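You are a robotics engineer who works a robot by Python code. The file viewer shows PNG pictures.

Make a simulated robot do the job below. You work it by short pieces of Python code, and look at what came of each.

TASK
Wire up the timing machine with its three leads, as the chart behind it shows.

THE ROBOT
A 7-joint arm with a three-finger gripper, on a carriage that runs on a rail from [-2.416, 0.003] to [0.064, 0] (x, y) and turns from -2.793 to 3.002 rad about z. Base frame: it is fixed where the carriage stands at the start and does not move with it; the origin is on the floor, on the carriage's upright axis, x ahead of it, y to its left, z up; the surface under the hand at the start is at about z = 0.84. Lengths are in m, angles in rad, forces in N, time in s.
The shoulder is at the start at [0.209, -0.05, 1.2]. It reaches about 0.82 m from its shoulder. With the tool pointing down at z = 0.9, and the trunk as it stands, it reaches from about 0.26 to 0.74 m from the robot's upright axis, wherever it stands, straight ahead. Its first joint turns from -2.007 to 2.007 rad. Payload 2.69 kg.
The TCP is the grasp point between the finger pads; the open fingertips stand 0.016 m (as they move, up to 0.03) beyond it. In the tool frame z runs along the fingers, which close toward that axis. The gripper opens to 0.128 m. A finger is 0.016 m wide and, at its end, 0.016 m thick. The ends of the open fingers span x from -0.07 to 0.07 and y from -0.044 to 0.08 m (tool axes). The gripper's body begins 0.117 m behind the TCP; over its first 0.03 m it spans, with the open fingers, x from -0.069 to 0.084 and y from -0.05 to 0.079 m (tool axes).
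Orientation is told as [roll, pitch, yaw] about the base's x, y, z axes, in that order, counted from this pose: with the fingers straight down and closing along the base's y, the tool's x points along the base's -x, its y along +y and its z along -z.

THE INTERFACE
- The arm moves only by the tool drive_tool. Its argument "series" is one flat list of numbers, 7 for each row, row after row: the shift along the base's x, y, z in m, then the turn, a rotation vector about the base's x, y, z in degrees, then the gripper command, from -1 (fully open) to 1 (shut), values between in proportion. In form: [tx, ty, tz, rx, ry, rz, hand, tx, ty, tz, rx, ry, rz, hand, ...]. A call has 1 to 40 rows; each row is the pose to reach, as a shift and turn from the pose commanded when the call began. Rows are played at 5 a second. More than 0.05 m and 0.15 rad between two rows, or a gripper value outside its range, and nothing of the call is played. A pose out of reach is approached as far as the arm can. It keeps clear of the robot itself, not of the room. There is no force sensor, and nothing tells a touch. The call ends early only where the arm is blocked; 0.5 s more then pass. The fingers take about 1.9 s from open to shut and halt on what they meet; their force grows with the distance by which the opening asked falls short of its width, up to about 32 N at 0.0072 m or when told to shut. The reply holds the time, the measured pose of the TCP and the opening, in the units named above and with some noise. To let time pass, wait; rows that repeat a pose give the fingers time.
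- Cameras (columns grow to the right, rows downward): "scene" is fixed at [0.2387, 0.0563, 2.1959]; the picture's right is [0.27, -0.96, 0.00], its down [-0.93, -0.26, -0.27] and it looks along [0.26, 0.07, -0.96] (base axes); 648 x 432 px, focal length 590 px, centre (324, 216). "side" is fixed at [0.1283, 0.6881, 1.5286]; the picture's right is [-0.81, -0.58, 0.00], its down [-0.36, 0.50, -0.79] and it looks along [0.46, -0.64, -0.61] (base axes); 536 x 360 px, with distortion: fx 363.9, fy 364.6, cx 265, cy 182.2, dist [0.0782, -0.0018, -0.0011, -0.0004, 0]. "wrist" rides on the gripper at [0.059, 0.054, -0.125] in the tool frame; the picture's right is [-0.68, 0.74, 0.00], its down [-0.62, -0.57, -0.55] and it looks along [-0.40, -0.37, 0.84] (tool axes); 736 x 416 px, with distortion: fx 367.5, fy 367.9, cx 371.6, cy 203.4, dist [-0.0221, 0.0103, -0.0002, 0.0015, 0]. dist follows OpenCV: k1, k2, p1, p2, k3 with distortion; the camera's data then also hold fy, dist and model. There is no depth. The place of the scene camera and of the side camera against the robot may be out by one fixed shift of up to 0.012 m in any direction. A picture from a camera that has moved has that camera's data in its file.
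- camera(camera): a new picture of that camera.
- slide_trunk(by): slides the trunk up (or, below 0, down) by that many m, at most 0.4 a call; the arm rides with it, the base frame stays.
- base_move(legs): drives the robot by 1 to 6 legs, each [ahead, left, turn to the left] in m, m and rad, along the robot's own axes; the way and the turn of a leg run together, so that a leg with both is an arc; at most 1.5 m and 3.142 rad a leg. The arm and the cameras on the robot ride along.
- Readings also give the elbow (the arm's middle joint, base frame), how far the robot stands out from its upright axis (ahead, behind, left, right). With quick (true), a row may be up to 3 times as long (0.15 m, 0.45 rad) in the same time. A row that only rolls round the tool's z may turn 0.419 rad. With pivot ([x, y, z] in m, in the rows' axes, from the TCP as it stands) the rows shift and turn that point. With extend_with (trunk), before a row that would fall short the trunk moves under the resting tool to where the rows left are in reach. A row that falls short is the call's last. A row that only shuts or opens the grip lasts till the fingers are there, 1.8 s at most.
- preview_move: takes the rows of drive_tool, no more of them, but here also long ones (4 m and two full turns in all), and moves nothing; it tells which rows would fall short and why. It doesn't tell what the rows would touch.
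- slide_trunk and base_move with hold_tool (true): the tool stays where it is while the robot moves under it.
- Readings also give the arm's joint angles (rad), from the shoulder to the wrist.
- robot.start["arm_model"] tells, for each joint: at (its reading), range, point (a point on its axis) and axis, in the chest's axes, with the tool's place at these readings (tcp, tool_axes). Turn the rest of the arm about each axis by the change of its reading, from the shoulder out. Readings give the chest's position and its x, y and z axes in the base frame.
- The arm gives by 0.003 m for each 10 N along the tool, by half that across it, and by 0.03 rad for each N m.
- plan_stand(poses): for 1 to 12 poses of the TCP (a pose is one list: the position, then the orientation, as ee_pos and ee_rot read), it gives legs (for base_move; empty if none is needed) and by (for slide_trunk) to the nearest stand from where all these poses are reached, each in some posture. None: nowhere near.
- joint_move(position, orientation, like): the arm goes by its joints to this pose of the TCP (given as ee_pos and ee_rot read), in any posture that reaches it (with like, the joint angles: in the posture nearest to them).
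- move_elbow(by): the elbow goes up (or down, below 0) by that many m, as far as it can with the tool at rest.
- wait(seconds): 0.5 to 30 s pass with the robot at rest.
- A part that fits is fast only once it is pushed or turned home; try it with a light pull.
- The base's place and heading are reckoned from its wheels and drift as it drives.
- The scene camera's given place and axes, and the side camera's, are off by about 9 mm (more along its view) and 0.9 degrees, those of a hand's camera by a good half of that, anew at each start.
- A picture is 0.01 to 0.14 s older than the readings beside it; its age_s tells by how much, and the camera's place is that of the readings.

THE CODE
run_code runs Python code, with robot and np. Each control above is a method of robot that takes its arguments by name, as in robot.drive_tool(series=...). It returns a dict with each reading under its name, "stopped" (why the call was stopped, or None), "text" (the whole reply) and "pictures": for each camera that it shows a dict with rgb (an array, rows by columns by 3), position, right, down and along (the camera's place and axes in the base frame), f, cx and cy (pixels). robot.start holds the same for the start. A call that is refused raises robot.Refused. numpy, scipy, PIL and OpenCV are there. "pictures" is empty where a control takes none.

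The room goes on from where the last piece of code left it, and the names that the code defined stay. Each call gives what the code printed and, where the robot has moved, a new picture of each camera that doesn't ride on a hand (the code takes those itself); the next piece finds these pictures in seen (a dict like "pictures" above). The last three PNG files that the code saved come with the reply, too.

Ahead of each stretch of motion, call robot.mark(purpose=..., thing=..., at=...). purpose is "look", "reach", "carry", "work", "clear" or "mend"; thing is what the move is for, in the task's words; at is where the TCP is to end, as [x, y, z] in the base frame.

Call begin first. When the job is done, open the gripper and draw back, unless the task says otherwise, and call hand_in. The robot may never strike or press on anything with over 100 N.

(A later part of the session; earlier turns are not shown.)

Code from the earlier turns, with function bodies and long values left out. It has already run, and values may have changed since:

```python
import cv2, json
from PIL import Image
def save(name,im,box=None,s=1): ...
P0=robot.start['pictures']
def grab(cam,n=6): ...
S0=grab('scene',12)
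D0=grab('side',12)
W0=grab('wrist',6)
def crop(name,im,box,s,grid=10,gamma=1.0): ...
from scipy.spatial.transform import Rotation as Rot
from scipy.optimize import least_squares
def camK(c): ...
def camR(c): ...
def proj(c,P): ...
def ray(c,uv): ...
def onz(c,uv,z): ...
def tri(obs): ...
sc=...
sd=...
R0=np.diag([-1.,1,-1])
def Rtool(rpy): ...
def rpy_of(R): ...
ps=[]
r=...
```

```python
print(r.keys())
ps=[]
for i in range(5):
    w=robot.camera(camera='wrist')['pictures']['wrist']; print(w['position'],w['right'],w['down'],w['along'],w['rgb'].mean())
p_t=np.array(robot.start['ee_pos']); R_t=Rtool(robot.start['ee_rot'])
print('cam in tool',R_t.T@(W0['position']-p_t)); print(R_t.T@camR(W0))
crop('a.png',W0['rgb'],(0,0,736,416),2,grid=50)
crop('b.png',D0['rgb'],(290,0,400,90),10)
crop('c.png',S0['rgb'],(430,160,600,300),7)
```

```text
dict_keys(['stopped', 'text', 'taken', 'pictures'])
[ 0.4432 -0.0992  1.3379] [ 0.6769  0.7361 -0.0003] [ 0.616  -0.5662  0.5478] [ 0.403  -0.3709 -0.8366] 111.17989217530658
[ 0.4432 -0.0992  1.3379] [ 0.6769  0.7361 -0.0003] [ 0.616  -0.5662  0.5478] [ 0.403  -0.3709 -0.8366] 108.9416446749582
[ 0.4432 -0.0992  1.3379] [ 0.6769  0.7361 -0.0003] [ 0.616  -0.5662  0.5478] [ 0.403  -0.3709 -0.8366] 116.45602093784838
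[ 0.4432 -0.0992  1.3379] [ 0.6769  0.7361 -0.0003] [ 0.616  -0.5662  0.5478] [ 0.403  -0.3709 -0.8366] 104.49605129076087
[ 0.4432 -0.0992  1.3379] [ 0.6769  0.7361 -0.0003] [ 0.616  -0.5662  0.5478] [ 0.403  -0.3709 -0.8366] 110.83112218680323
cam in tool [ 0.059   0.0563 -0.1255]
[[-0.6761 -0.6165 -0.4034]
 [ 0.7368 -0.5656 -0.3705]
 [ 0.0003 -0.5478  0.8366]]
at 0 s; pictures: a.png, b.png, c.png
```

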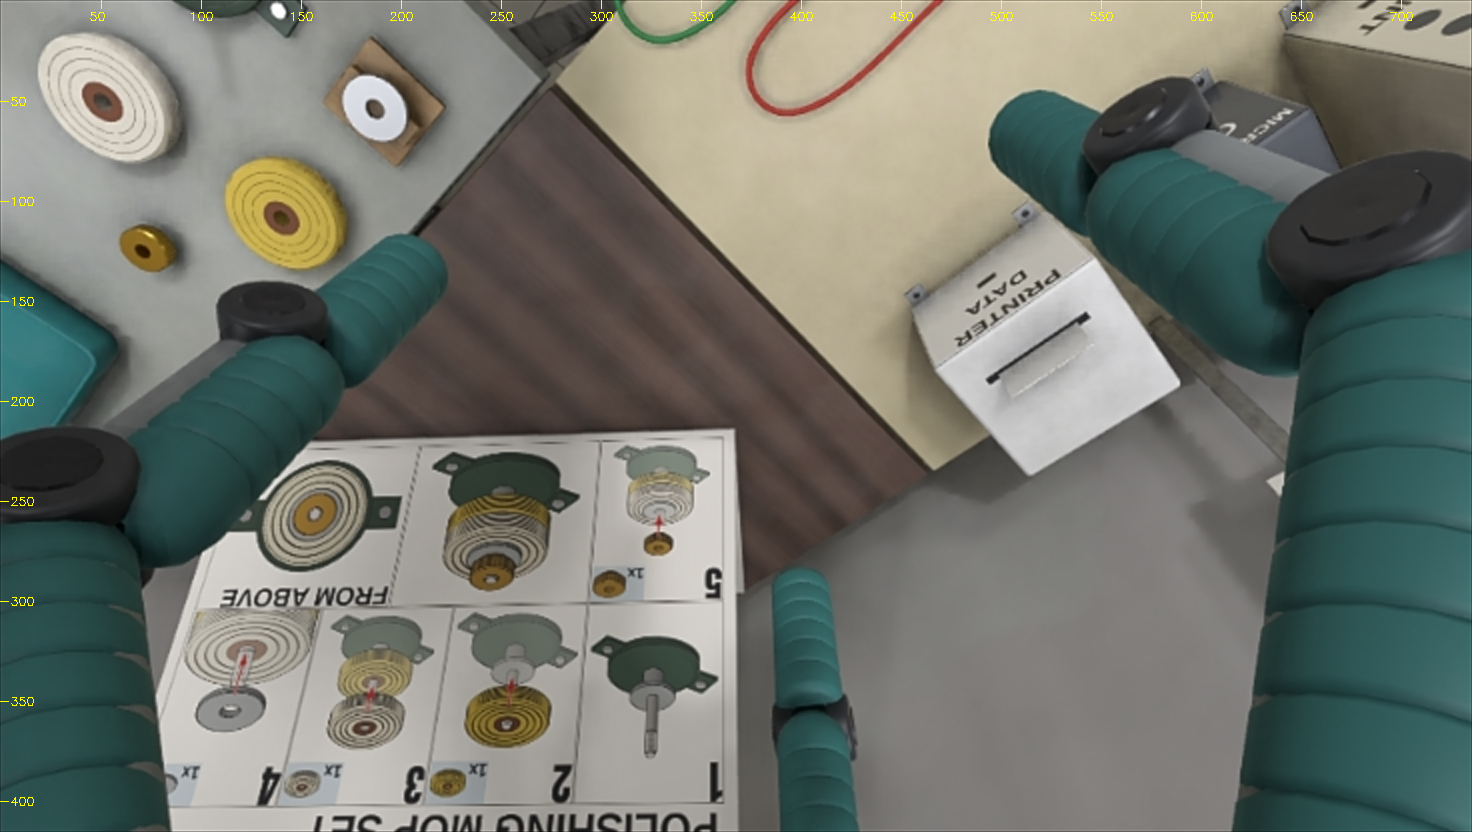

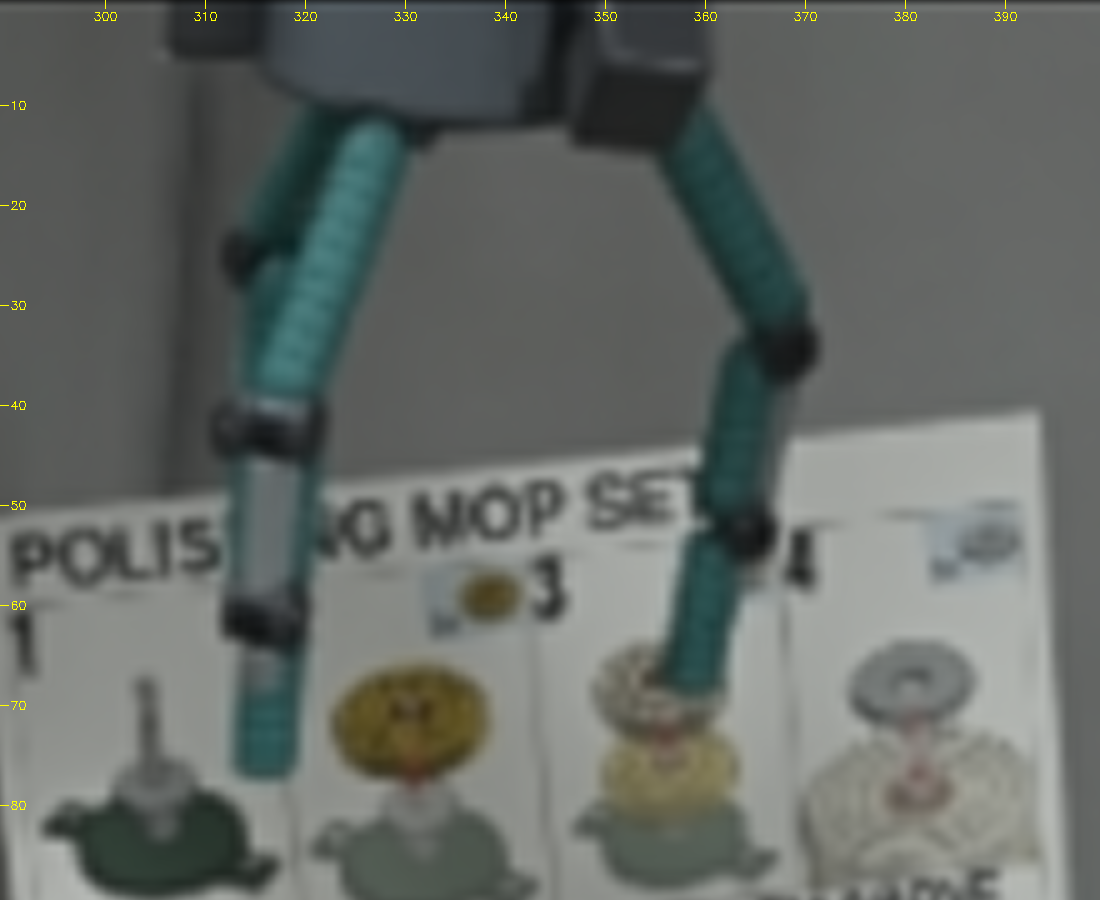

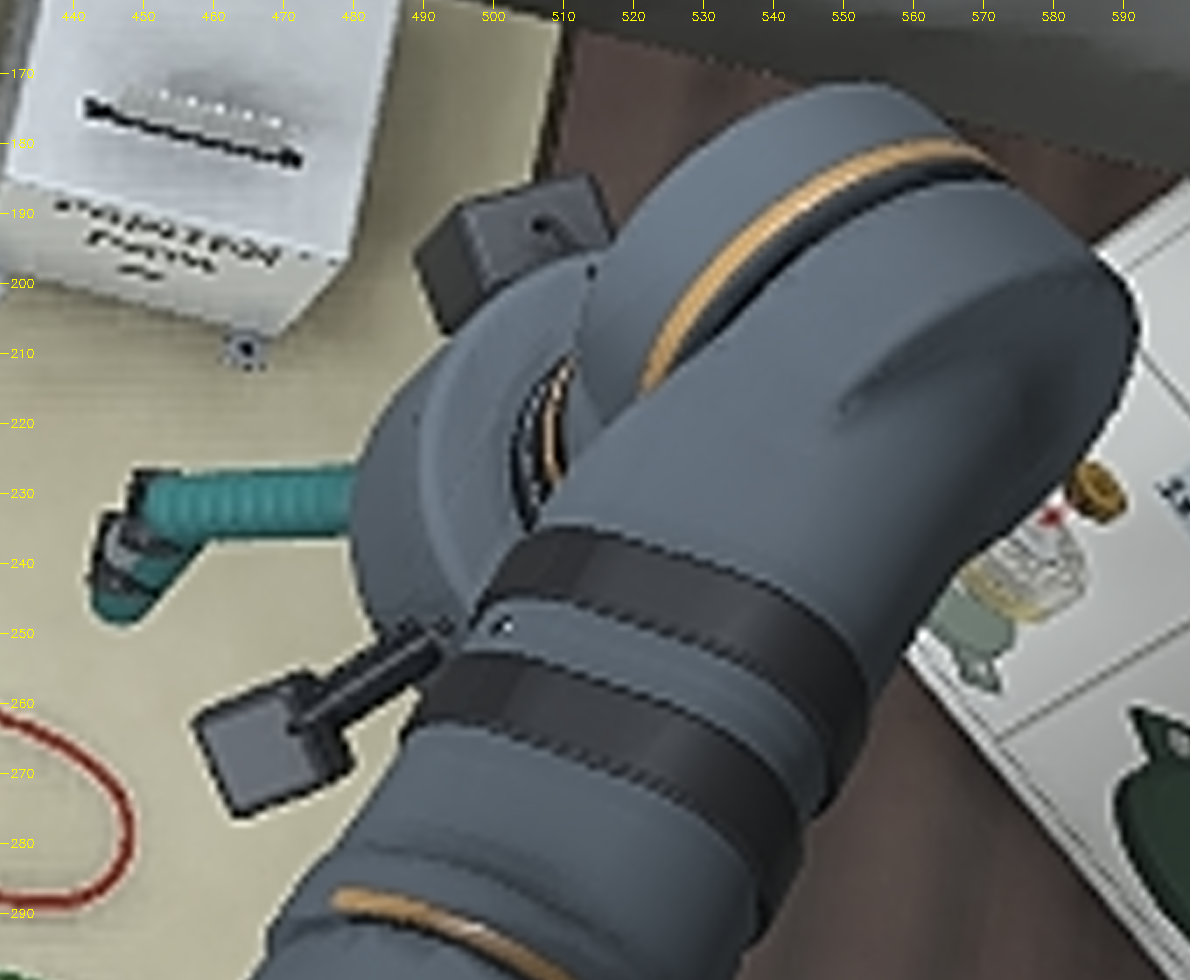

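```python
W0=grab('wrist',12)
def toolcam(w,p,R):
    c=dict(w); c['position']=R.T@(w['position']-p); 
    for k in('right','down','along'): c[k]=R.T@w[k]
    return c
WT=toolcam(W0,p_t,R_t)
FA={'A':90,'B':-30,'C':210}
def ring(c,rad,n=40):
    t=np.linspace(0,2*np.pi,n); return np.array(c)+rad*np.stack([np.cos(t),np.sin(t),0*t],1)
def draw(o,box,s,pts,col=(255,0,0),line=True):
    q=(np.asarray(pts)-np.array(box[:2])+0.5)*s
    if line: cv2.polylines(o,[np.round(q*16).astype(np.int32)],False,col,1,cv2.LINE_AA,4)
    else:
        for a in q: cv2.drawMarker(o,(int(round(a[0])),int(round(a[1]))),col,cv2.MARKER_CROSS,9,1)
outs=[]
for k,box in (('A',(480,30,580,130)),('B',(140,105,240,205)),('C',(355,270,455,370))):
    o=crop(None,W0['rgb'],box,7,gamma=0.7)
    o2=o.copy()
    a=np.radians(FA[k])
    for z in(0.016,0.008,0,-0.008,-0.016): draw(o2,box,7,proj(WT,ring([0.072*np.cos(a),0.072*np.sin(a),z],0.008)))
    outs.append(np.vstack([o,o2]))
Image.fromarray(np.hstack(outs)).save('a.png')
```

```text
at 0 s; pictures: none, as the robot has not moved
```

View /workdir/runs/start0/a.png

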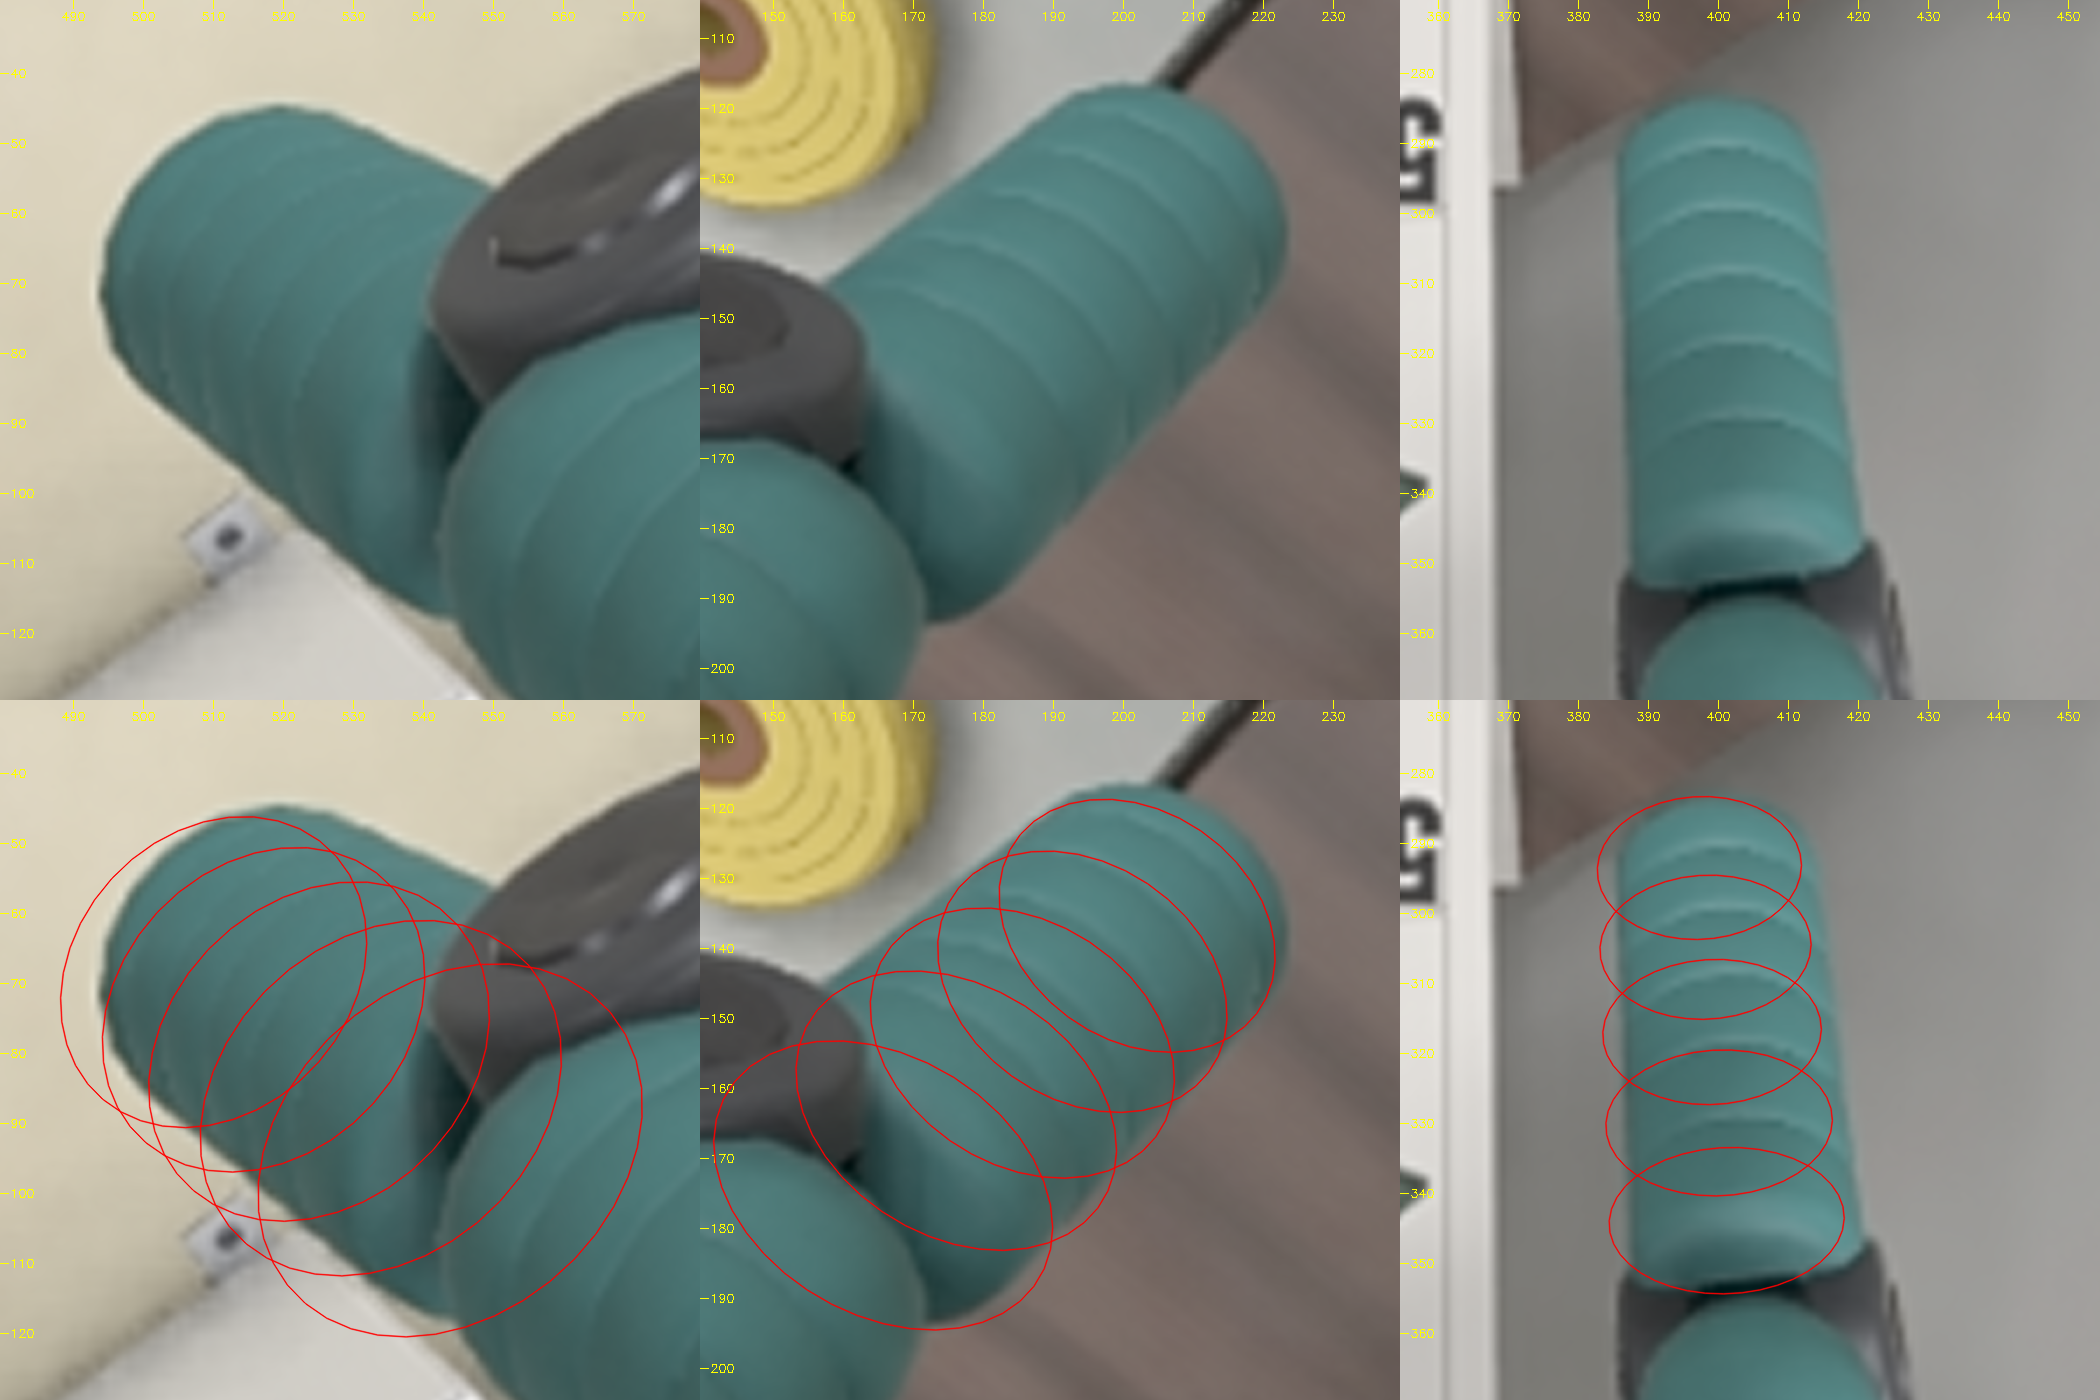

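```python
from scipy.ndimage import map_coordinates, gaussian_filter
from scipy.spatial import ConvexHull
CAM_T0=WT['position'].copy(); CAM_R0=camR(WT)   # as told, in tool axes
def adj(c,x):
    "camera c with mount error x (rotvec, shift) in the camera's own axes"
    R=camR(c); d=dict(c); d['position']=c['position']+R@np.asarray(x[3:6]); R2=R@Rot.from_rotvec(x[:3]).as_matrix()
    d['right'],d['down'],d['along']=R2.T; return d
def finger_pts(az,d,zt,r=0.008,rho=0.002,L=0.03,n=72):
    a=np.radians(az); c=np.array([d*np.cos(a),d*np.sin(a),0]); P=[]
    for ph in np.linspace(0,np.pi/2,7):
        P.append(ring(c+[0,0,zt-rho+rho*np.sin(ph)],r-rho+rho*np.cos(ph),n))
    P.append(ring(c+[0,0,zt-L],r,n)); return np.vstack(P)
def hull(q):
    h=ConvexHull(q); return q[h.vertices],h.equations
def sdist(eq,pts): return (pts@eq[:,:2].T+eq[:,2]).max(1)
def teal(im):
    im=np.asarray(im,float); return (0.5*(im[...,1]+im[...,2])-im[...,0])
def sample(im,p):
    return np.stack([map_coordinates(im[...,k],[p[:,1],p[:,0]],order=1,mode='nearest') for k in range(3)],1)
def resample(v,step=1.5):
    v=np.vstack([v,v[:1]]); s=np.r_[0,np.cumsum(np.linalg.norm(np.diff(v,axis=0),axis=1))]
    t=np.arange(0,s[-1],step); p=np.stack([np.interp(t,s,v[:,0]),np.interp(t,s,v[:,1])],1)
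    tg=np.roll(p,-1,0)-np.roll(p,1,0); tg/=np.linalg.norm(tg,axis=1)[:,None]
    return p,np.stack([tg[:,1],-tg[:,0]],1)
def finger_edges(im,v,rng=7):
    p,n=resample(v); out=[]; ts=np.arange(-rng,rng+.01,0.1)
    for a,b in zip(p,n):
        c=sample(im,a+ts[:,None]*b); T=teal(c)
        if T[:10].mean()<22 or T[-10:].mean()>12 or c[-10:].mean()<62: continue
        # rough place by hue, fine place by brightness step
        mid=0.5*(T[:10].mean()+T[-10:].mean()); i=np.argmax(T<mid)
        if i<25 or i>len(ts)-26: continue
        g=c[:,0]; lo,hi=g[i-25:i-18].mean(),g[i+18:i+25].mean()
        if hi-lo<20: continue
        j=i-25+np.argmax(g[i-25:i+25]>0.5*(lo+hi)); out.append(a+ts[j]*b)
    return np.array(out)
dopen=0.1276/2+0.008
x=np.zeros(6); pr=np.array([0.008,0.002])
for it in range(3):
    c=adj(WT,x); E={k:finger_edges(W0['rgb'],hull(proj(c,finger_pts(FA[k],dopen,0.016,*pr)))[0],7 if it==0 else 4.5) for k in FA}
    def res(z):
        c=adj(WT,z[:6]); return np.concatenate([sdist(hull(proj(c,finger_pts(FA[k],dopen,0.016,z[6],z[7])))[1],E[k]) for k in FA])
    s=least_squares(res,np.r_[x,pr],x_scale=[.01]*3+[.001]*5,loss='soft_l1',f_scale=0.4,diff_step=None); x=s.x[:6]; pr=s.x[6:]
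    print(np.degrees(x[:3]),x[3:]*1000,pr*1000,np.std(s.fun),{k:len(E[k]) for k in E})
cov=np.linalg.inv(s.jac.T@s.jac)*0.3**2; print(np.degrees(np.sqrt(np.diag(cov))[:3]),np.sqrt(np.diag(cov))[3:]*1000)
XW=x.copy(); print(adj(WT,x)['position']); E0=E
outs=[]
for k,box in (('A',(480,30,580,130)),('B',(140,105,240,205)),('C',(355,270,455,370))):
    o=crop(None,W0['rgb'],box,5,gamma=0.7); v=hull(proj(adj(WT,x),finger_pts(FA[k],dopen,0.016,*pr)))[0]
    draw(o,box,5,np.vstack([v,v[:1]])); draw(o,box,5,E[k][::3],(255,255,0),False); outs.append(o)
Image.fromarray(np.hstack(outs)).save('f1.png')
```

```text
[ 0.2421 -0.8148 -0.473 ] [1.0393 0.7481 2.5706] [ 7.8454 -0.0109] 0.8833196758763217 {'A': 37, 'B': 97, 'C': 81}
[ 0.5959 -0.6032 -0.4632] [0.3914 1.8316 2.3422] [ 7.8428 -0.0034] 0.5667586603145472 {'A': 78, 'B': 101, 'C': 87}
[ 0.7063 -0.4846 -0.4291] [0.0286 2.1538 2.329 ] [ 7.8303 -0.009 ] 0.5416803834994374 {'A': 81, 'B': 101, 'C': 88}
[0.0816 0.0852 0.0266] [0.2533 0.2023 0.0764 0.0258 0.0411]
[ 0.0567  0.0543 -0.1247]
at 0 s; pictures: f1.png
```

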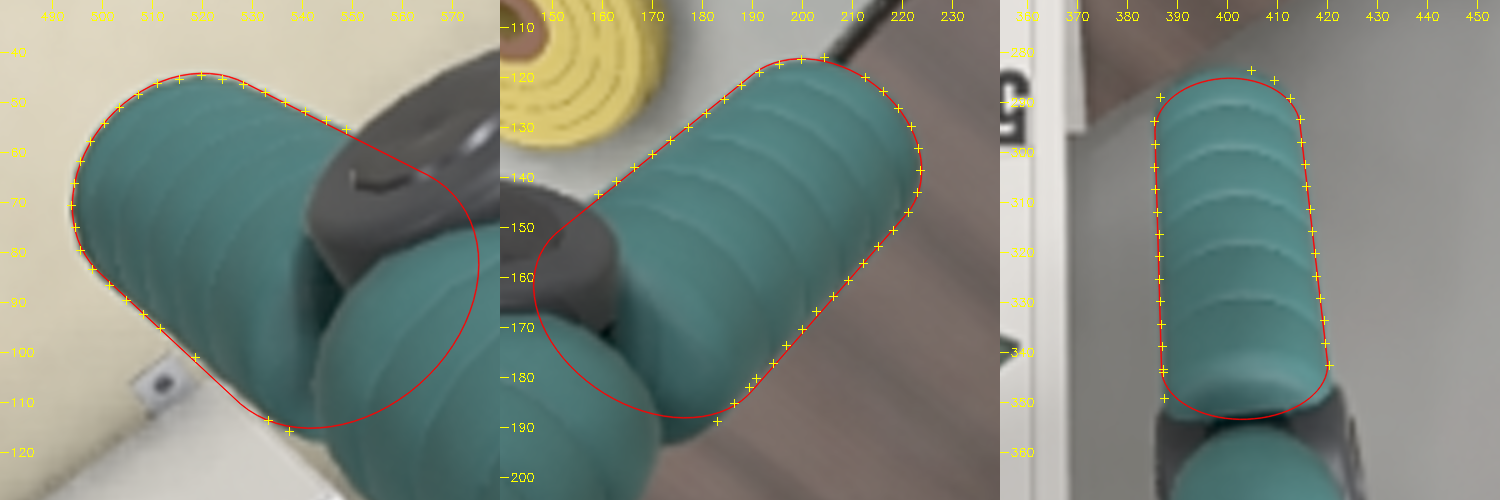

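```python
def front_only(c,k,d,zt,E,back=0.024):
    a=np.radians(FA[k]); q=proj(c,[[d*np.cos(a),d*np.sin(a),zt],[d*np.cos(a),d*np.sin(a),zt-back]])
    u=q[0]-q[1]; return E[(E-q[1])@u>0]
x=np.zeros(6); pr=np.array([0.008,0.002])
for it in range(4):
    c=adj(WT,x); E={k:front_only(c,k,dopen,0.016,finger_edges(W0['rgb'],hull(proj(c,finger_pts(FA[k],dopen,0.016,*pr,L=0.045)))[0],7 if it==0 else 4.5)) for k in FA}
    def res(z):
        c=adj(WT,z[:6]); return np.concatenate([sdist(hull(proj(c,finger_pts(FA[k],dopen,0.016,z[6],z[7],L=0.045)))[1],E[k]) for k in FA])
    s=least_squares(res,np.r_[x,pr],x_scale=[.01]*3+[.001]*5,loss='soft_l1',f_scale=0.4); x=s.x[:6]; pr=s.x[6:]
    print(np.degrees(x[:3]),x[3:]*1000,pr*1000,np.std(s.fun),{k:len(E[k]) for k in E})
XW=x.copy(); print(adj(WT,x)['position']); E0=E
outs=[]
for k,box in (('A',(480,30,560,110)),('B',(155,105,235,185)),('C',(360,270,440,350))):
    o=crop(None,W0['rgb'],box,7,gamma=0.7); v=hull(proj(adj(WT,x),finger_pts(FA[k],dopen,0.016,*pr,L=0.045)))[0]
    draw(o,box,7,np.vstack([v,v[:1]])); draw(o,box,7,E[k][::2],(255,255,0),False); outs.append(o)
Image.fromarray(np.hstack(outs)).save('f1.png')
```

```text
[ 0.6553 -0.8191 -0.5098] [ 1.0594  5.3796 -2.7864] [7.8185 7.5402] 0.3019753112816571 {'A': 30, 'B': 78, 'C': 59}
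[ 0.4476 -0.1341 -0.2644] [-0.9903  3.6529 -1.1589] [7.8541 4.6812] 0.33181205120214213 {'A': 71, 'B': 71, 'C': 55}
[ 0.6294 -0.2223 -0.2927] [-0.726   4.4471 -1.5457] [7.8466 5.4648] 0.32825356524492 {'A': 73, 'B': 77, 'C': 57}
[ 0.5812 -0.1536 -0.2723] [-0.9322  4.2246 -1.4248] [7.8488 5.196 ] 0.34843196847156677 {'A': 73, 'B': 76, 'C': 57}
[ 0.0576  0.0538 -0.129 ]
at 0 s; pictures: f1.png
```

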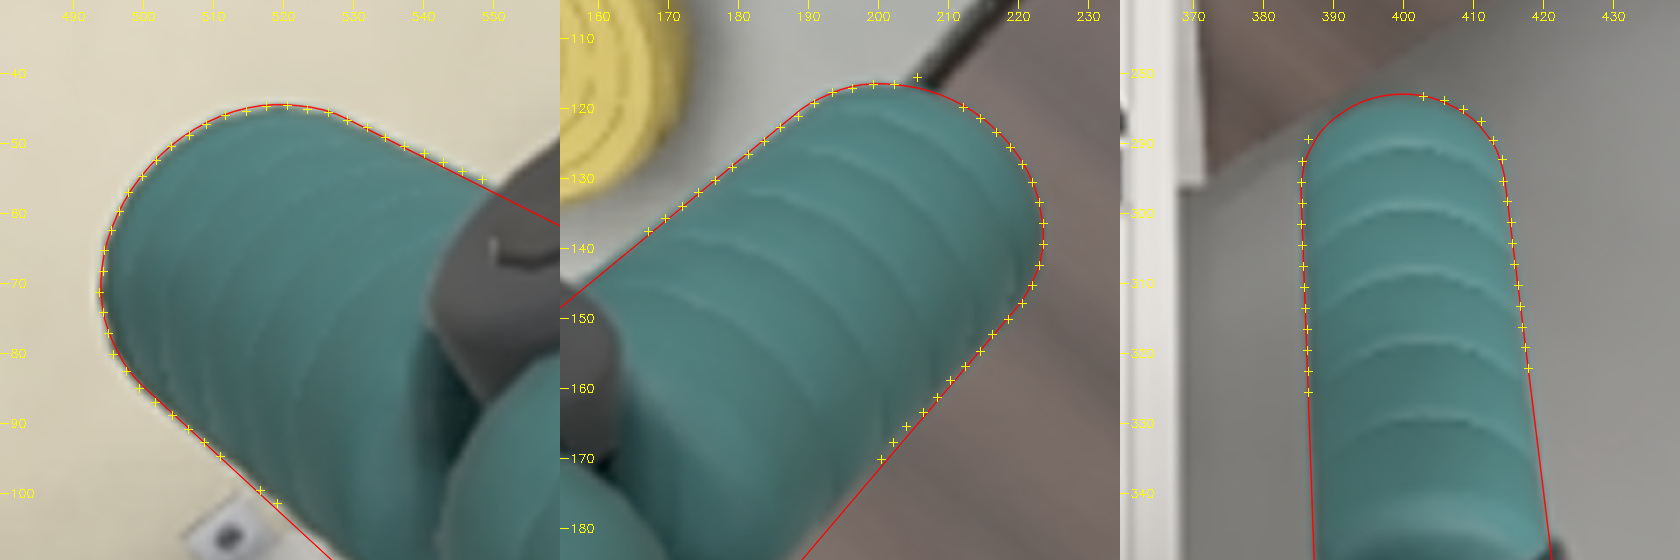

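```python
w0=dict(prL=(512.3,106.3),prR=(457.9,147.1),miL=(600,40.2),tmR=(647.6,4.7),DATA=(492.8,139.8),
        prTL=(546.2,128.6),prTR=(467.3,184.2),tabNR=(277,43),tabFR=(466.5,234.6))
sc.update(prTL=(430.6,185.0),prTR=(479.4,196.6),tabNL=(178.3,250.8),tabFR=(509.4,159.4),tmTL=(263.3,130.2),tmTR=(362.1,154.3),psTL=(211,130),psTR=(257,141),
  R1s=(352,221.8),R1e=(366.6,228.4),R2s=(344.8,236.2),R2e=(359.2,242.6),G1s=(349.8,260.3),G1e=(364.3,266.3),G2s=(342.3,275.6),G2e=(357.4,281.8),
  B1s=(201.9,222.6),B1e=(217.8,224.1),B2s=(199.3,239),B2e=(215.2,240.6))
sd.update(prTL=(247.3,150.2),prTR=(268.5,135),tabNR=(353.8,175.3),tmTL=(143.2,195.7),tmTR=(210.2,151.7),psTL=(100.3,257.2),psTR=(141.4,227.2),
  R1s=(247,210),R1e=(256.3,204.4),R2s=(256,217),R2e=(266,211),G1s=(277.3,219.6),G1e=(286.3,213.2),G2s=(288.3,227),G2e=(297.4,220.3),
  B1s=(182.5,317.8),B1e=(193.6,304.3),B2s=(199.2,325.8),B2e=(209.4,312),tabNL=(204,361))
del sd['tabNL']
names=sorted(set(sc)&set(sd)|set(w0))
def ba0():
    P0_={}
    for k in names:
        ob=[(c,d[k]) for c,d in((S0,sc),(D0,sd),(W0,w0)) if k in d]; P0_[k]=tri(ob)[0]
    z0=np.r_[np.zeros(12),XW,0.84,np.concatenate([P0_[k] for k in names])]
    tipA=p_t+R_t@[0,dopen,0.0145]; tipB=p_t+R_t@[dopen*.866,-dopen/2,0.0145]
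    def res(z):
        cs,cd,cw=adj(S0,z[:6]),adj(D0,z[6:12]),adj(W0,z[12:18]); P=dict(zip(names,z[19:].reshape(-1,3))); r=[]
        for c,d in((cs,sc),(cd,sd),(cw,w0)):
            ks=[k for k in names if k in d]; r.append(((proj(c,[P[k] for k in ks])-[d[k] for k in ks])/0.4).ravel())
        r.append((proj(cd,[tipA,tipB])-[[316,75.6],[358.4,68]]).ravel()/0.7)
        r.append((proj(cs,[p_t+R_t@[0,dopen,0.0125]])-[[446.8,243.6]]).ravel()/0.7)
        sg=np.array([.01]*3+[.008]*3); r+= [z[:6]/sg,z[6:12]/sg,(z[12:18]-XW)/([.003]*3+[.0015]*3)]
        r.append([(P[k][2]-z[18]-0.003)/0.001 for k in('psL','psR','tmL','tmR','miL','miR','prL','prR')]+[(P[k][2]-z[18])/0.002 for k in('tabNR','tabFR')])
        r.append([(P[k][2]-z[18]-0.006)/0.001 for k in names if k[0] in 'RGB' and k[1] in '12'])
        r.append([(z[18]-0.84)/0.005])
        return np.concatenate(r)
    s=least_squares(res,z0,x_scale='jac',loss='soft_l1'); return s
s=ba0(); z=s.x; print(np.std(s.fun),np.degrees(z[:3]),z[3:6],np.degrees(z[6:9]),z[9:12],np.degrees(z[12:15]),z[15:18],z[18])
XS,XD=z[:6].copy(),z[6:12].copy(); PT=dict(zip(names,z[19:].reshape(-1,3)))
for k in names: print(k,PT[k])
for k in('R1','R2','G1','G2','B1','B2'):
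    u=PT[k+'s']-PT[k+'e']; print(k,np.linalg.norm(u),np.degrees(np.arctan2(u[1],u[0])))
for a,b in(('psL','psR'),('tmL','tmR'),('miL','miR'),('prL','prR'),('psL','prR')):
    u=PT[a]-PT[b]; print(a,b,np.linalg.norm(u),np.degrees(np.arctan2(u[1],u[0]))-90)
```

```text
0.7602119773358768 [-0.2716  0.2329  0.9512] [-0.0076  0.0019  0.0038] [0.4784 1.1428 0.3324] [ 0.005   0.0079 -0.0072] [ 0.4919 -0.189  -0.3766] [-0.0016  0.0043 -0.0012] 0.8426199877039163
B1e [0.5032 0.3937 0.8487]
B1s [0.498  0.4303 0.8495]
B2e [0.4637 0.388  0.8484]
B2s [0.4584 0.4238 0.8494]
DATA [ 0.6953 -0.1155  0.8798]
DC [0.696  0.2929 0.8771]
G1e [0.4943 0.0368 0.8486]
G1s [0.4998 0.0728 0.8486]
G2e [0.455  0.0435 0.8484]
G2s [0.4605 0.0804 0.8487]
MIC [0.6959 0.1852 0.8775]
PH [0.6957 0.2405 0.8786]
PRINT [0.6957 0.1319 0.8778]
R1e [0.5836 0.0536 0.8484]
R1s [0.5901 0.0901 0.849 ]
R2e [0.5455 0.0618 0.8486]
R2s [0.5525 0.0982 0.8488]
miL [0.6897 0.055  0.8458]
miR [ 0.69   -0.0061  0.8456]
prL [ 0.69   -0.07    0.8457]
prR [ 0.6898 -0.1604  0.8457]
prTL [ 0.698  -0.0601  0.9302]
prTR [ 0.6976 -0.1715  0.9315]
psL [0.6893 0.4468 0.8455]
psR [0.6901 0.3568 0.8454]
psTL [0.6959 0.4563 0.9311]
psTR [0.6991 0.3472 0.9281]
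tabFR [ 0.8353 -0.2432  0.8416]
tabNR [ 0.4196 -0.2476  0.8411]
tmL [0.6899 0.3131 0.8452]
tmR [0.6899 0.1137 0.8457]
tmTL [0.6981 0.3237 1.0067]
tmTR [0.6976 0.1028 1.0089]
R1 0.03703920961888534 79.93696607327067
R2 0.03705135417641792 79.18271404011644
G1 0.036370222692363466 81.28806734003929
G2 0.037347791699867794 81.56103377438622
B1 0.03701375038799958 98.09220255300743
B2 0.036212456892158705 98.42330302430715
psL psR 0.08995855806319743 0.4856296378777074
tmL tmR 0.19936465617501828 0.0032650241195995022
miL miR 0.061119929533062 0.2210395597718815
prL prR 0.09036491432637606 -0.09398062883794012
psL prR 0.6071671763597738 0.05091889239291447
at 0 s; pictures: none, as the robot has not moved
```

```python
def Rgrasp(yaw,tilt,roll=0):
    "tool axes for a plug that points along yaw (deg), hand slanted by tilt (deg) from the vertical, single finger on top"
    y,t=np.radians([yaw,tilt]); f=np.array([np.cos(y),np.sin(y),0]); up=np.array([0,0,1.])
    z=f*np.sin(t)-up*np.cos(t); yy=f*np.cos(t)+up*np.sin(t); R=np.stack([np.cross(yy,z),yy,z],1)
    return Rot.from_rotvec(f*np.radians(roll)).as_matrix()@R
def gcmd(o): return float(np.clip(1-o/0.064,-1,1))
CMD=dict(p=np.array([0.5022,-0.1555,1.2123]),R=R0.copy(),g=-1.0)
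def rows_of(poses):
    out=[]
    for p,R,g in poses:
        out+=list(p-CMD['p'])+list(np.degrees(Rot.from_matrix(R@CMD['R'].T).as_rotvec()))+[g]
    return [float(v) for v in out]
def tcp_for(S,yaw,R,back=0.021,lift=0.0013,d=0.015,zc=0.0245):
    y=np.radians(yaw); f=np.array([np.cos(y),np.sin(y),0])
    return np.asarray(S)-f*back+[0,0,lift]-R@np.array([0,-d/2,zc])
TILT=55
seq=[]
for k,yaw,sock in(('R1',80,PT['DC']),('R2',79,[0.697,0.378,0.878]),('G1',81,PT['MIC']),('G2',81,[0.697,0.0245,0.878]),('B1',98,PT['PRINT']),('B2',98,PT['DATA'])):
    R=Rgrasp(yaw,TILT); p=tcp_for(PT[k+'s'],yaw,R); R2=Rgrasp(0,TILT); p2=tcp_for(sock,0,R2)
    print(k,p,p2)
    r=robot.preview_move(series=rows_of([(p+[0,0,.06],R,0.5),(p,R,0.5),(p+[0,0,.05],R,1),(p2+[-.04,0,.01],R2,1),(p2,R2,1)])); print(r['text'])
print(r.keys())
```

```text
R1 [0.5837 0.0539 0.8705] [0.6592 0.2929 0.8986]
would fall short: row 4, 5 (row 4: joint 5 at its end (1 is at the shoulder); short by 0.036 m and 0.209 rad; another posture of the arm reaches the last pose; with extend_with the robot looks for a place from which the rows are in reach)
R2 [0.5455 0.0621 0.8703] [0.6602 0.378  0.8995]
would fall short: row 4, 5 (row 4: joint 5 at its end (1 is at the shoulder); short by 0.072 m and 0.314 rad; another posture of the arm reaches the last pose; with extend_with the robot looks for a place from which the rows are in reach)
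G1 [0.494  0.0365 0.8701] [0.6591 0.1852 0.899 ]
would fall short: row 4, 5 (row 4: joint 5 at its end (1 is at the shoulder); short by 0.003 m and 0.017 rad; another posture of the arm reaches the last pose; with extend_with the robot looks for a place from which the rows are in reach)
G2 [0.4547 0.0441 0.8702] [0.6602 0.0245 0.8995]
every row is in reach
B1 [0.5031 0.3939 0.871 ] [0.6589 0.1319 0.8993]
every row is in reach
B2 [0.4635 0.3874 0.8709] [ 0.6585 -0.1155  0.9013]
every row is in reach
dict_keys(['stopped', 'text', 'every row is in reach', 'pictures'])
at 0 s; pictures: scene, side
```

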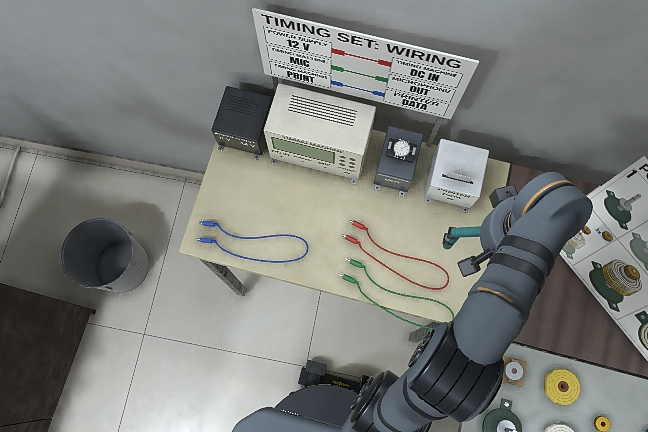

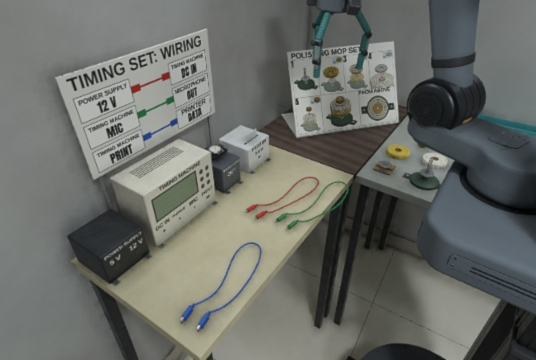

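```python
AM=robot.start['arm_model']; q0=np.array(AM['at']); QR=np.array(AM['range']); AP=np.array(AM['point']); AX=np.array(AM['axis']); AX/=np.linalg.norm(AX,axis=1)[:,None]
CH0=np.array(robot.start['chest position'])
def fk(q,dz=0,allp=False):
    R=np.eye(3); t=CH0+[0,0,dz]; pts=[]; ax=[]
    for i in range(7):
        pts.append(R@AP[i]+t); ax.append(R@AX[i])
        Ri=Rot.from_rotvec(AX[i]*(q[i]-q0[i])).as_matrix(); t=t+R@(AP[i]-Ri@AP[i]); R=R@Ri
    p=R@np.array(AM['tcp'])+t; Rt=R@np.array(AM['tool_axes']).T
    return (p,Rt,np.array(pts),np.array(ax)) if allp else (p,Rt)
def ik_step(q,p,R,dz,n=30):
    q=q.copy()
    for _ in range(n):
        pp,RR,pts,ax=fk(q,dz,True); e=np.r_[p-pp,0.3*Rot.from_matrix(R@RR.T).as_rotvec()]
        if np.linalg.norm(e)<1e-5: break
        J=np.vstack([np.cross(ax,pp-pts).T,0.3*ax.T]); dq=J.T@np.linalg.solve(J@J.T+1e-5*np.eye(6),e)
        q=np.clip(q+dq*min(1,0.2/np.abs(dq).max()),QR[:,0],QR[:,1])
    return q,np.linalg.norm(e)
def follow(q,p1,R1,dz,n=25):
    p0,Ra=fk(q,dz); rv=Rot.from_matrix(R1@Ra.T).as_rotvec(); worst=0; m6=9
    for t in np.linspace(0,1,n+1)[1:]:
        q,e=ik_step(q,p0+(p1-p0)*t,Rot.from_rotvec(rv*t).as_matrix()@Ra,dz); worst=max(worst,e); m6=min(m6,abs(q[5]))
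    return q,worst,m6
JOBS=(('R1',80,PT['DC']),('R2',79,[0.697,0.378,0.878]),('G1',81,PT['MIC']),('G2',81,[0.697,0.0245,0.878]),('B1',98,PT['PRINT']),('B2',98,PT['DATA']))
for dz in(0,-0.15,-0.25,-0.33):
    print('dz',dz); q=q0.copy()
    for k,yaw,sock in JOBS:
        R=Rgrasp(yaw,TILT); p=tcp_for(PT[k+'s'],yaw,R); R2=Rgrasp(0,TILT); p2=tcp_for(sock,0,R2)
        q,e,m=follow(q,p,R,dz); print(' ',k,np.round(q,2),round(e,4),round(m,2),np.round(fk(q,dz,True)[2][[1,3]].ravel(),2))
        q,e,m=follow(q,p2,R2,dz); print('   >',np.round(q,2),round(e,4),round(m,2),np.round(fk(q,dz,True)[2][[1,3]].ravel(),2))
Image.fromarray(np.hstack([cv2.resize(P0['scene']['rgb'],None,fx=1.5,fy=1.5)[:540],cv2.resize(P0['side']['rgb'],None,fx=1.5,fy=1.5)])).save('o.png')
```

```text
dz 0
  R1 [ 0.28  0.09  1.33  1.66  0.95  1.17 -1.71] 0.0 0.98 [ 0.21 -0.04  1.2   0.48 -0.15  1.26]
   > [-1.51  1.15  1.25  1.68  2.86  0.9  -1.91] 0.17 0.9 [0.07 0.16 1.2  0.33 0.26 1.28]
  R2 [-0.48  1.14  1.36  1.51  0.6   1.29 -1.66] 0.0 0.93 [ 0.2   0.07  1.2   0.43 -0.1   1.25]
   > [-1.82  1.29  1.39  1.34  2.86  0.73 -2.11] 0.2966 0.72 [0.02 0.15 1.2  0.27 0.3  1.24]
  G1 [-0.73  1.53  1.4   1.37  0.36  1.44 -1.66] 0.0 0.77 [ 0.18  0.1   1.2   0.38 -0.1   1.23]
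   > [-1.44  1.36  1.22  1.77  2.86  0.95 -1.84] 0.0444 0.87 [0.08 0.16 1.2  0.36 0.18 1.28]
  G2 [-0.64  1.51  1.33  1.64  0.43  1.27 -1.77] 0.0 0.99 [ 0.18  0.09  1.2   0.37 -0.13  1.25]
   > [-1.26  1.63  1.22  1.79  2.47  0.98 -1.77] 0.0 0.98 [0.11 0.15 1.2  0.37 0.05 1.29]
  B1 [-1.04  0.96  1.38  1.43  0.96  1.19 -1.5 ] 0.0 1.0 [0.14 0.14 1.2  0.43 0.16 1.24]
   > [-1.44  1.51  1.22  1.77  2.81  0.95 -1.81] 0.0 0.95 [0.08 0.16 1.2  0.36 0.14 1.29]
  B2 [-1.18  1.14  1.35  1.55  0.99  1.18 -1.61] 0.0 0.97 [0.12 0.15 1.2  0.41 0.16 1.25]
   > [-0.98  1.69  1.24  1.65  2.04  0.91 -1.58] 0.0 0.91 [ 0.15  0.13  1.2   0.36 -0.06  1.28]
dz -0.15
  R1 [ 0.28  0.08  0.85  1.91  0.8   1.27 -1.49] 0.0 1.22 [ 0.21 -0.04  1.05  0.43 -0.13  1.23]
   > [-1.95  1.62  0.97  1.55  2.86  0.48 -2.21] 0.2904 0.42 [0.   0.15 1.05 0.24 0.23 1.2 ]
  R2 [-0.75  1.43  0.99  1.53  0.36  1.59 -1.48] 0.0 0.5 [ 0.17  0.11  1.05  0.37 -0.06  1.2 ]
   > [-1.52  0.98  0.92  1.53  1.33 -0.55  0.9 ] 0.5559 0.26 [0.07 0.16 1.05 0.28 0.29 1.22]
  G1 [-0.9   1.7   1.01  1.46 -1.9  -1.71  2.62] 0.0 0.34 [ 0.16  0.12  1.05  0.34 -0.07  1.19]
   > [-1.85  1.77  0.89  1.59  0.32 -0.36  1.49] 0.0 0.36 [0.02 0.15 1.05 0.26 0.17 1.22]
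  G2 [-1.13  1.97  1.02  1.44 -1.91 -1.74  2.62] 0.0 0.34 [ 0.13  0.14  1.05  0.3  -0.05  1.19]
   > [-1.75  2.06  0.9   1.57 -0.68 -0.42  2.25] 0.0 0.42 [0.03 0.15 1.05 0.27 0.08 1.22]
  B1 [-1.39  1.37  1.05  1.36 -1.67 -1.42  2.77] 0.0 0.48 [0.09 0.15 1.05 0.35 0.16 1.18]
   > [-1.95  1.99  0.93  1.5  -0.03 -0.29  1.73] 0.0 0.29 [0.   0.15 1.05 0.25 0.14 1.21]
  B2 [-1.52  1.51  1.    1.5  -1.67 -1.38  2.67] 0.0 0.34 [0.07 0.16 1.05 0.33 0.16 1.2 ]
   > [-1.31  1.99  0.91  1.53 -1.17 -0.65  2.6 ] 0.0 0.65 [ 0.1   0.15  1.05  0.29 -0.    1.22]
dz -0.25
  R1 [ 0.29  0.07  0.57  1.9   0.63  1.43 -1.27] 0.0 1.43 [ 0.21 -0.05  0.95  0.38 -0.11  1.19]
   > [-1.87  1.54  0.77  1.36  1.93 -0.32 -0.02] 0.0374 0.05 [0.01 0.15 0.95 0.23 0.22 1.15]
  R2 [-1.1   1.79  0.96  1.08  0.13  2.04 -1.34] 0.0226 0.03 [ 0.13  0.14  0.95  0.33 -0.02  1.1 ]
   > [-1.75  1.24  0.83  1.23  2.11 -0.52 -0.  ] 0.001 0.02 [0.03 0.15 0.95 0.24 0.27 1.14]
  G1 [-1.11  1.9   0.91  1.19  0.02  2.1  -1.51] 0.051 0.04 [ 0.13  0.14  0.95  0.3  -0.04  1.12]
   > [-1.95  1.88  0.74  1.4   2.02 -0.1  -0.35] 0.0164 0.01 [0.   0.15 0.95 0.22 0.16 1.16]
  G2 [-1.36  2.16  0.92  1.18 -0.    2.12 -1.52] 0.0014 0.0 [ 0.09  0.15  0.95  0.27 -0.03  1.12]
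   > [-1.69  2.01  0.67  1.56  1.56  0.31 -0.33] 0.0 0.31 [0.04 0.16 0.95 0.24 0.09 1.17]
  B1 [-1.54  1.52  0.93  1.15  0.48  1.65 -0.98] 0.0 0.37 [0.06 0.16 0.95 0.31 0.16 1.11]
   > [-1.91  1.95  0.7   1.49  1.78  0.04 -0.25] 0.0 0.04 [0.01 0.15 0.95 0.22 0.14 1.17]
  B2 [-1.72  1.71  0.88  1.25  0.5   1.62 -1.02] 0.0001 0.11 [0.04 0.16 0.95 0.28 0.16 1.13]
   > [-1.39  2.06  0.74  1.39  1.14  0.64 -0.28] 0.0 0.64 [0.09 0.15 0.95 0.26 0.02 1.16]
dz -0.33
  R1 [ 0.29  0.07  0.42  1.78  0.48  1.62 -1.1 ] 0.0 1.62 [ 0.21 -0.05  0.87  0.35 -0.1   1.14]
   > [-1.61  1.26  0.52  1.47  2.33 -0.41 -0.38] 0.0 0.03 [0.05 0.16 0.87 0.22 0.22 1.12]
  R2 [ 0.55 -0.3   0.3   1.97  0.63  1.46 -1.05] 0.0 0.03 [ 0.19 -0.08  0.87  0.31 -0.11  1.15]
   > [-1.68  1.16  0.71  1.12  2.49 -0.68 -0.35] 0.0 0.04 [0.04 0.16 0.87 0.23 0.26 1.09]
  G1 [ 0.94 -0.74  0.28  2.    0.65  1.44 -1.05] 0.0 0.02 [ 0.15 -0.13  0.87  0.26 -0.15  1.16]
   > [-1.6   1.52  0.43  1.61  2.75 -0.17 -1.06] 0.0 0.01 [0.05 0.16 0.87 0.21 0.17 1.14]
  G2 [ 1.14 -1.01  0.23  2.07  0.72  1.37 -1.02] 0.0 0.01 [ 0.12 -0.14  0.87  0.22 -0.16  1.16]
   > [-0.22  0.26 -0.07  2.32  2.65  0.09 -1.14] 0.0 0.09 [0.21 0.03 0.87 0.23 0.03 1.18]
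  B1 [ 0.32 -0.91  0.53  1.58  0.88  1.09 -0.56] 0.0 0.1 [ 0.21 -0.05  0.87  0.35  0.05  1.12]
   > [ 1.3  -2.01  0.65  1.23  2.37 -0.81 -0.05] 0.0 0.0 [ 0.1  -0.15  0.87  0.25 -0.02  1.1 ]
  B2 [ 0.37 -1.01  0.43  1.76  0.98  1.   -0.6 ] 0.0 0.03 [ 0.21 -0.06  0.87  0.33  0.03  1.14]
   > [ 0.65 -0.57  0.02  2.21  2.14  0.09 -0.67] 0.0 0.09 [ 0.18 -0.1   0.87  0.22 -0.1   1.18]
at 0 s; pictures: o.png
```

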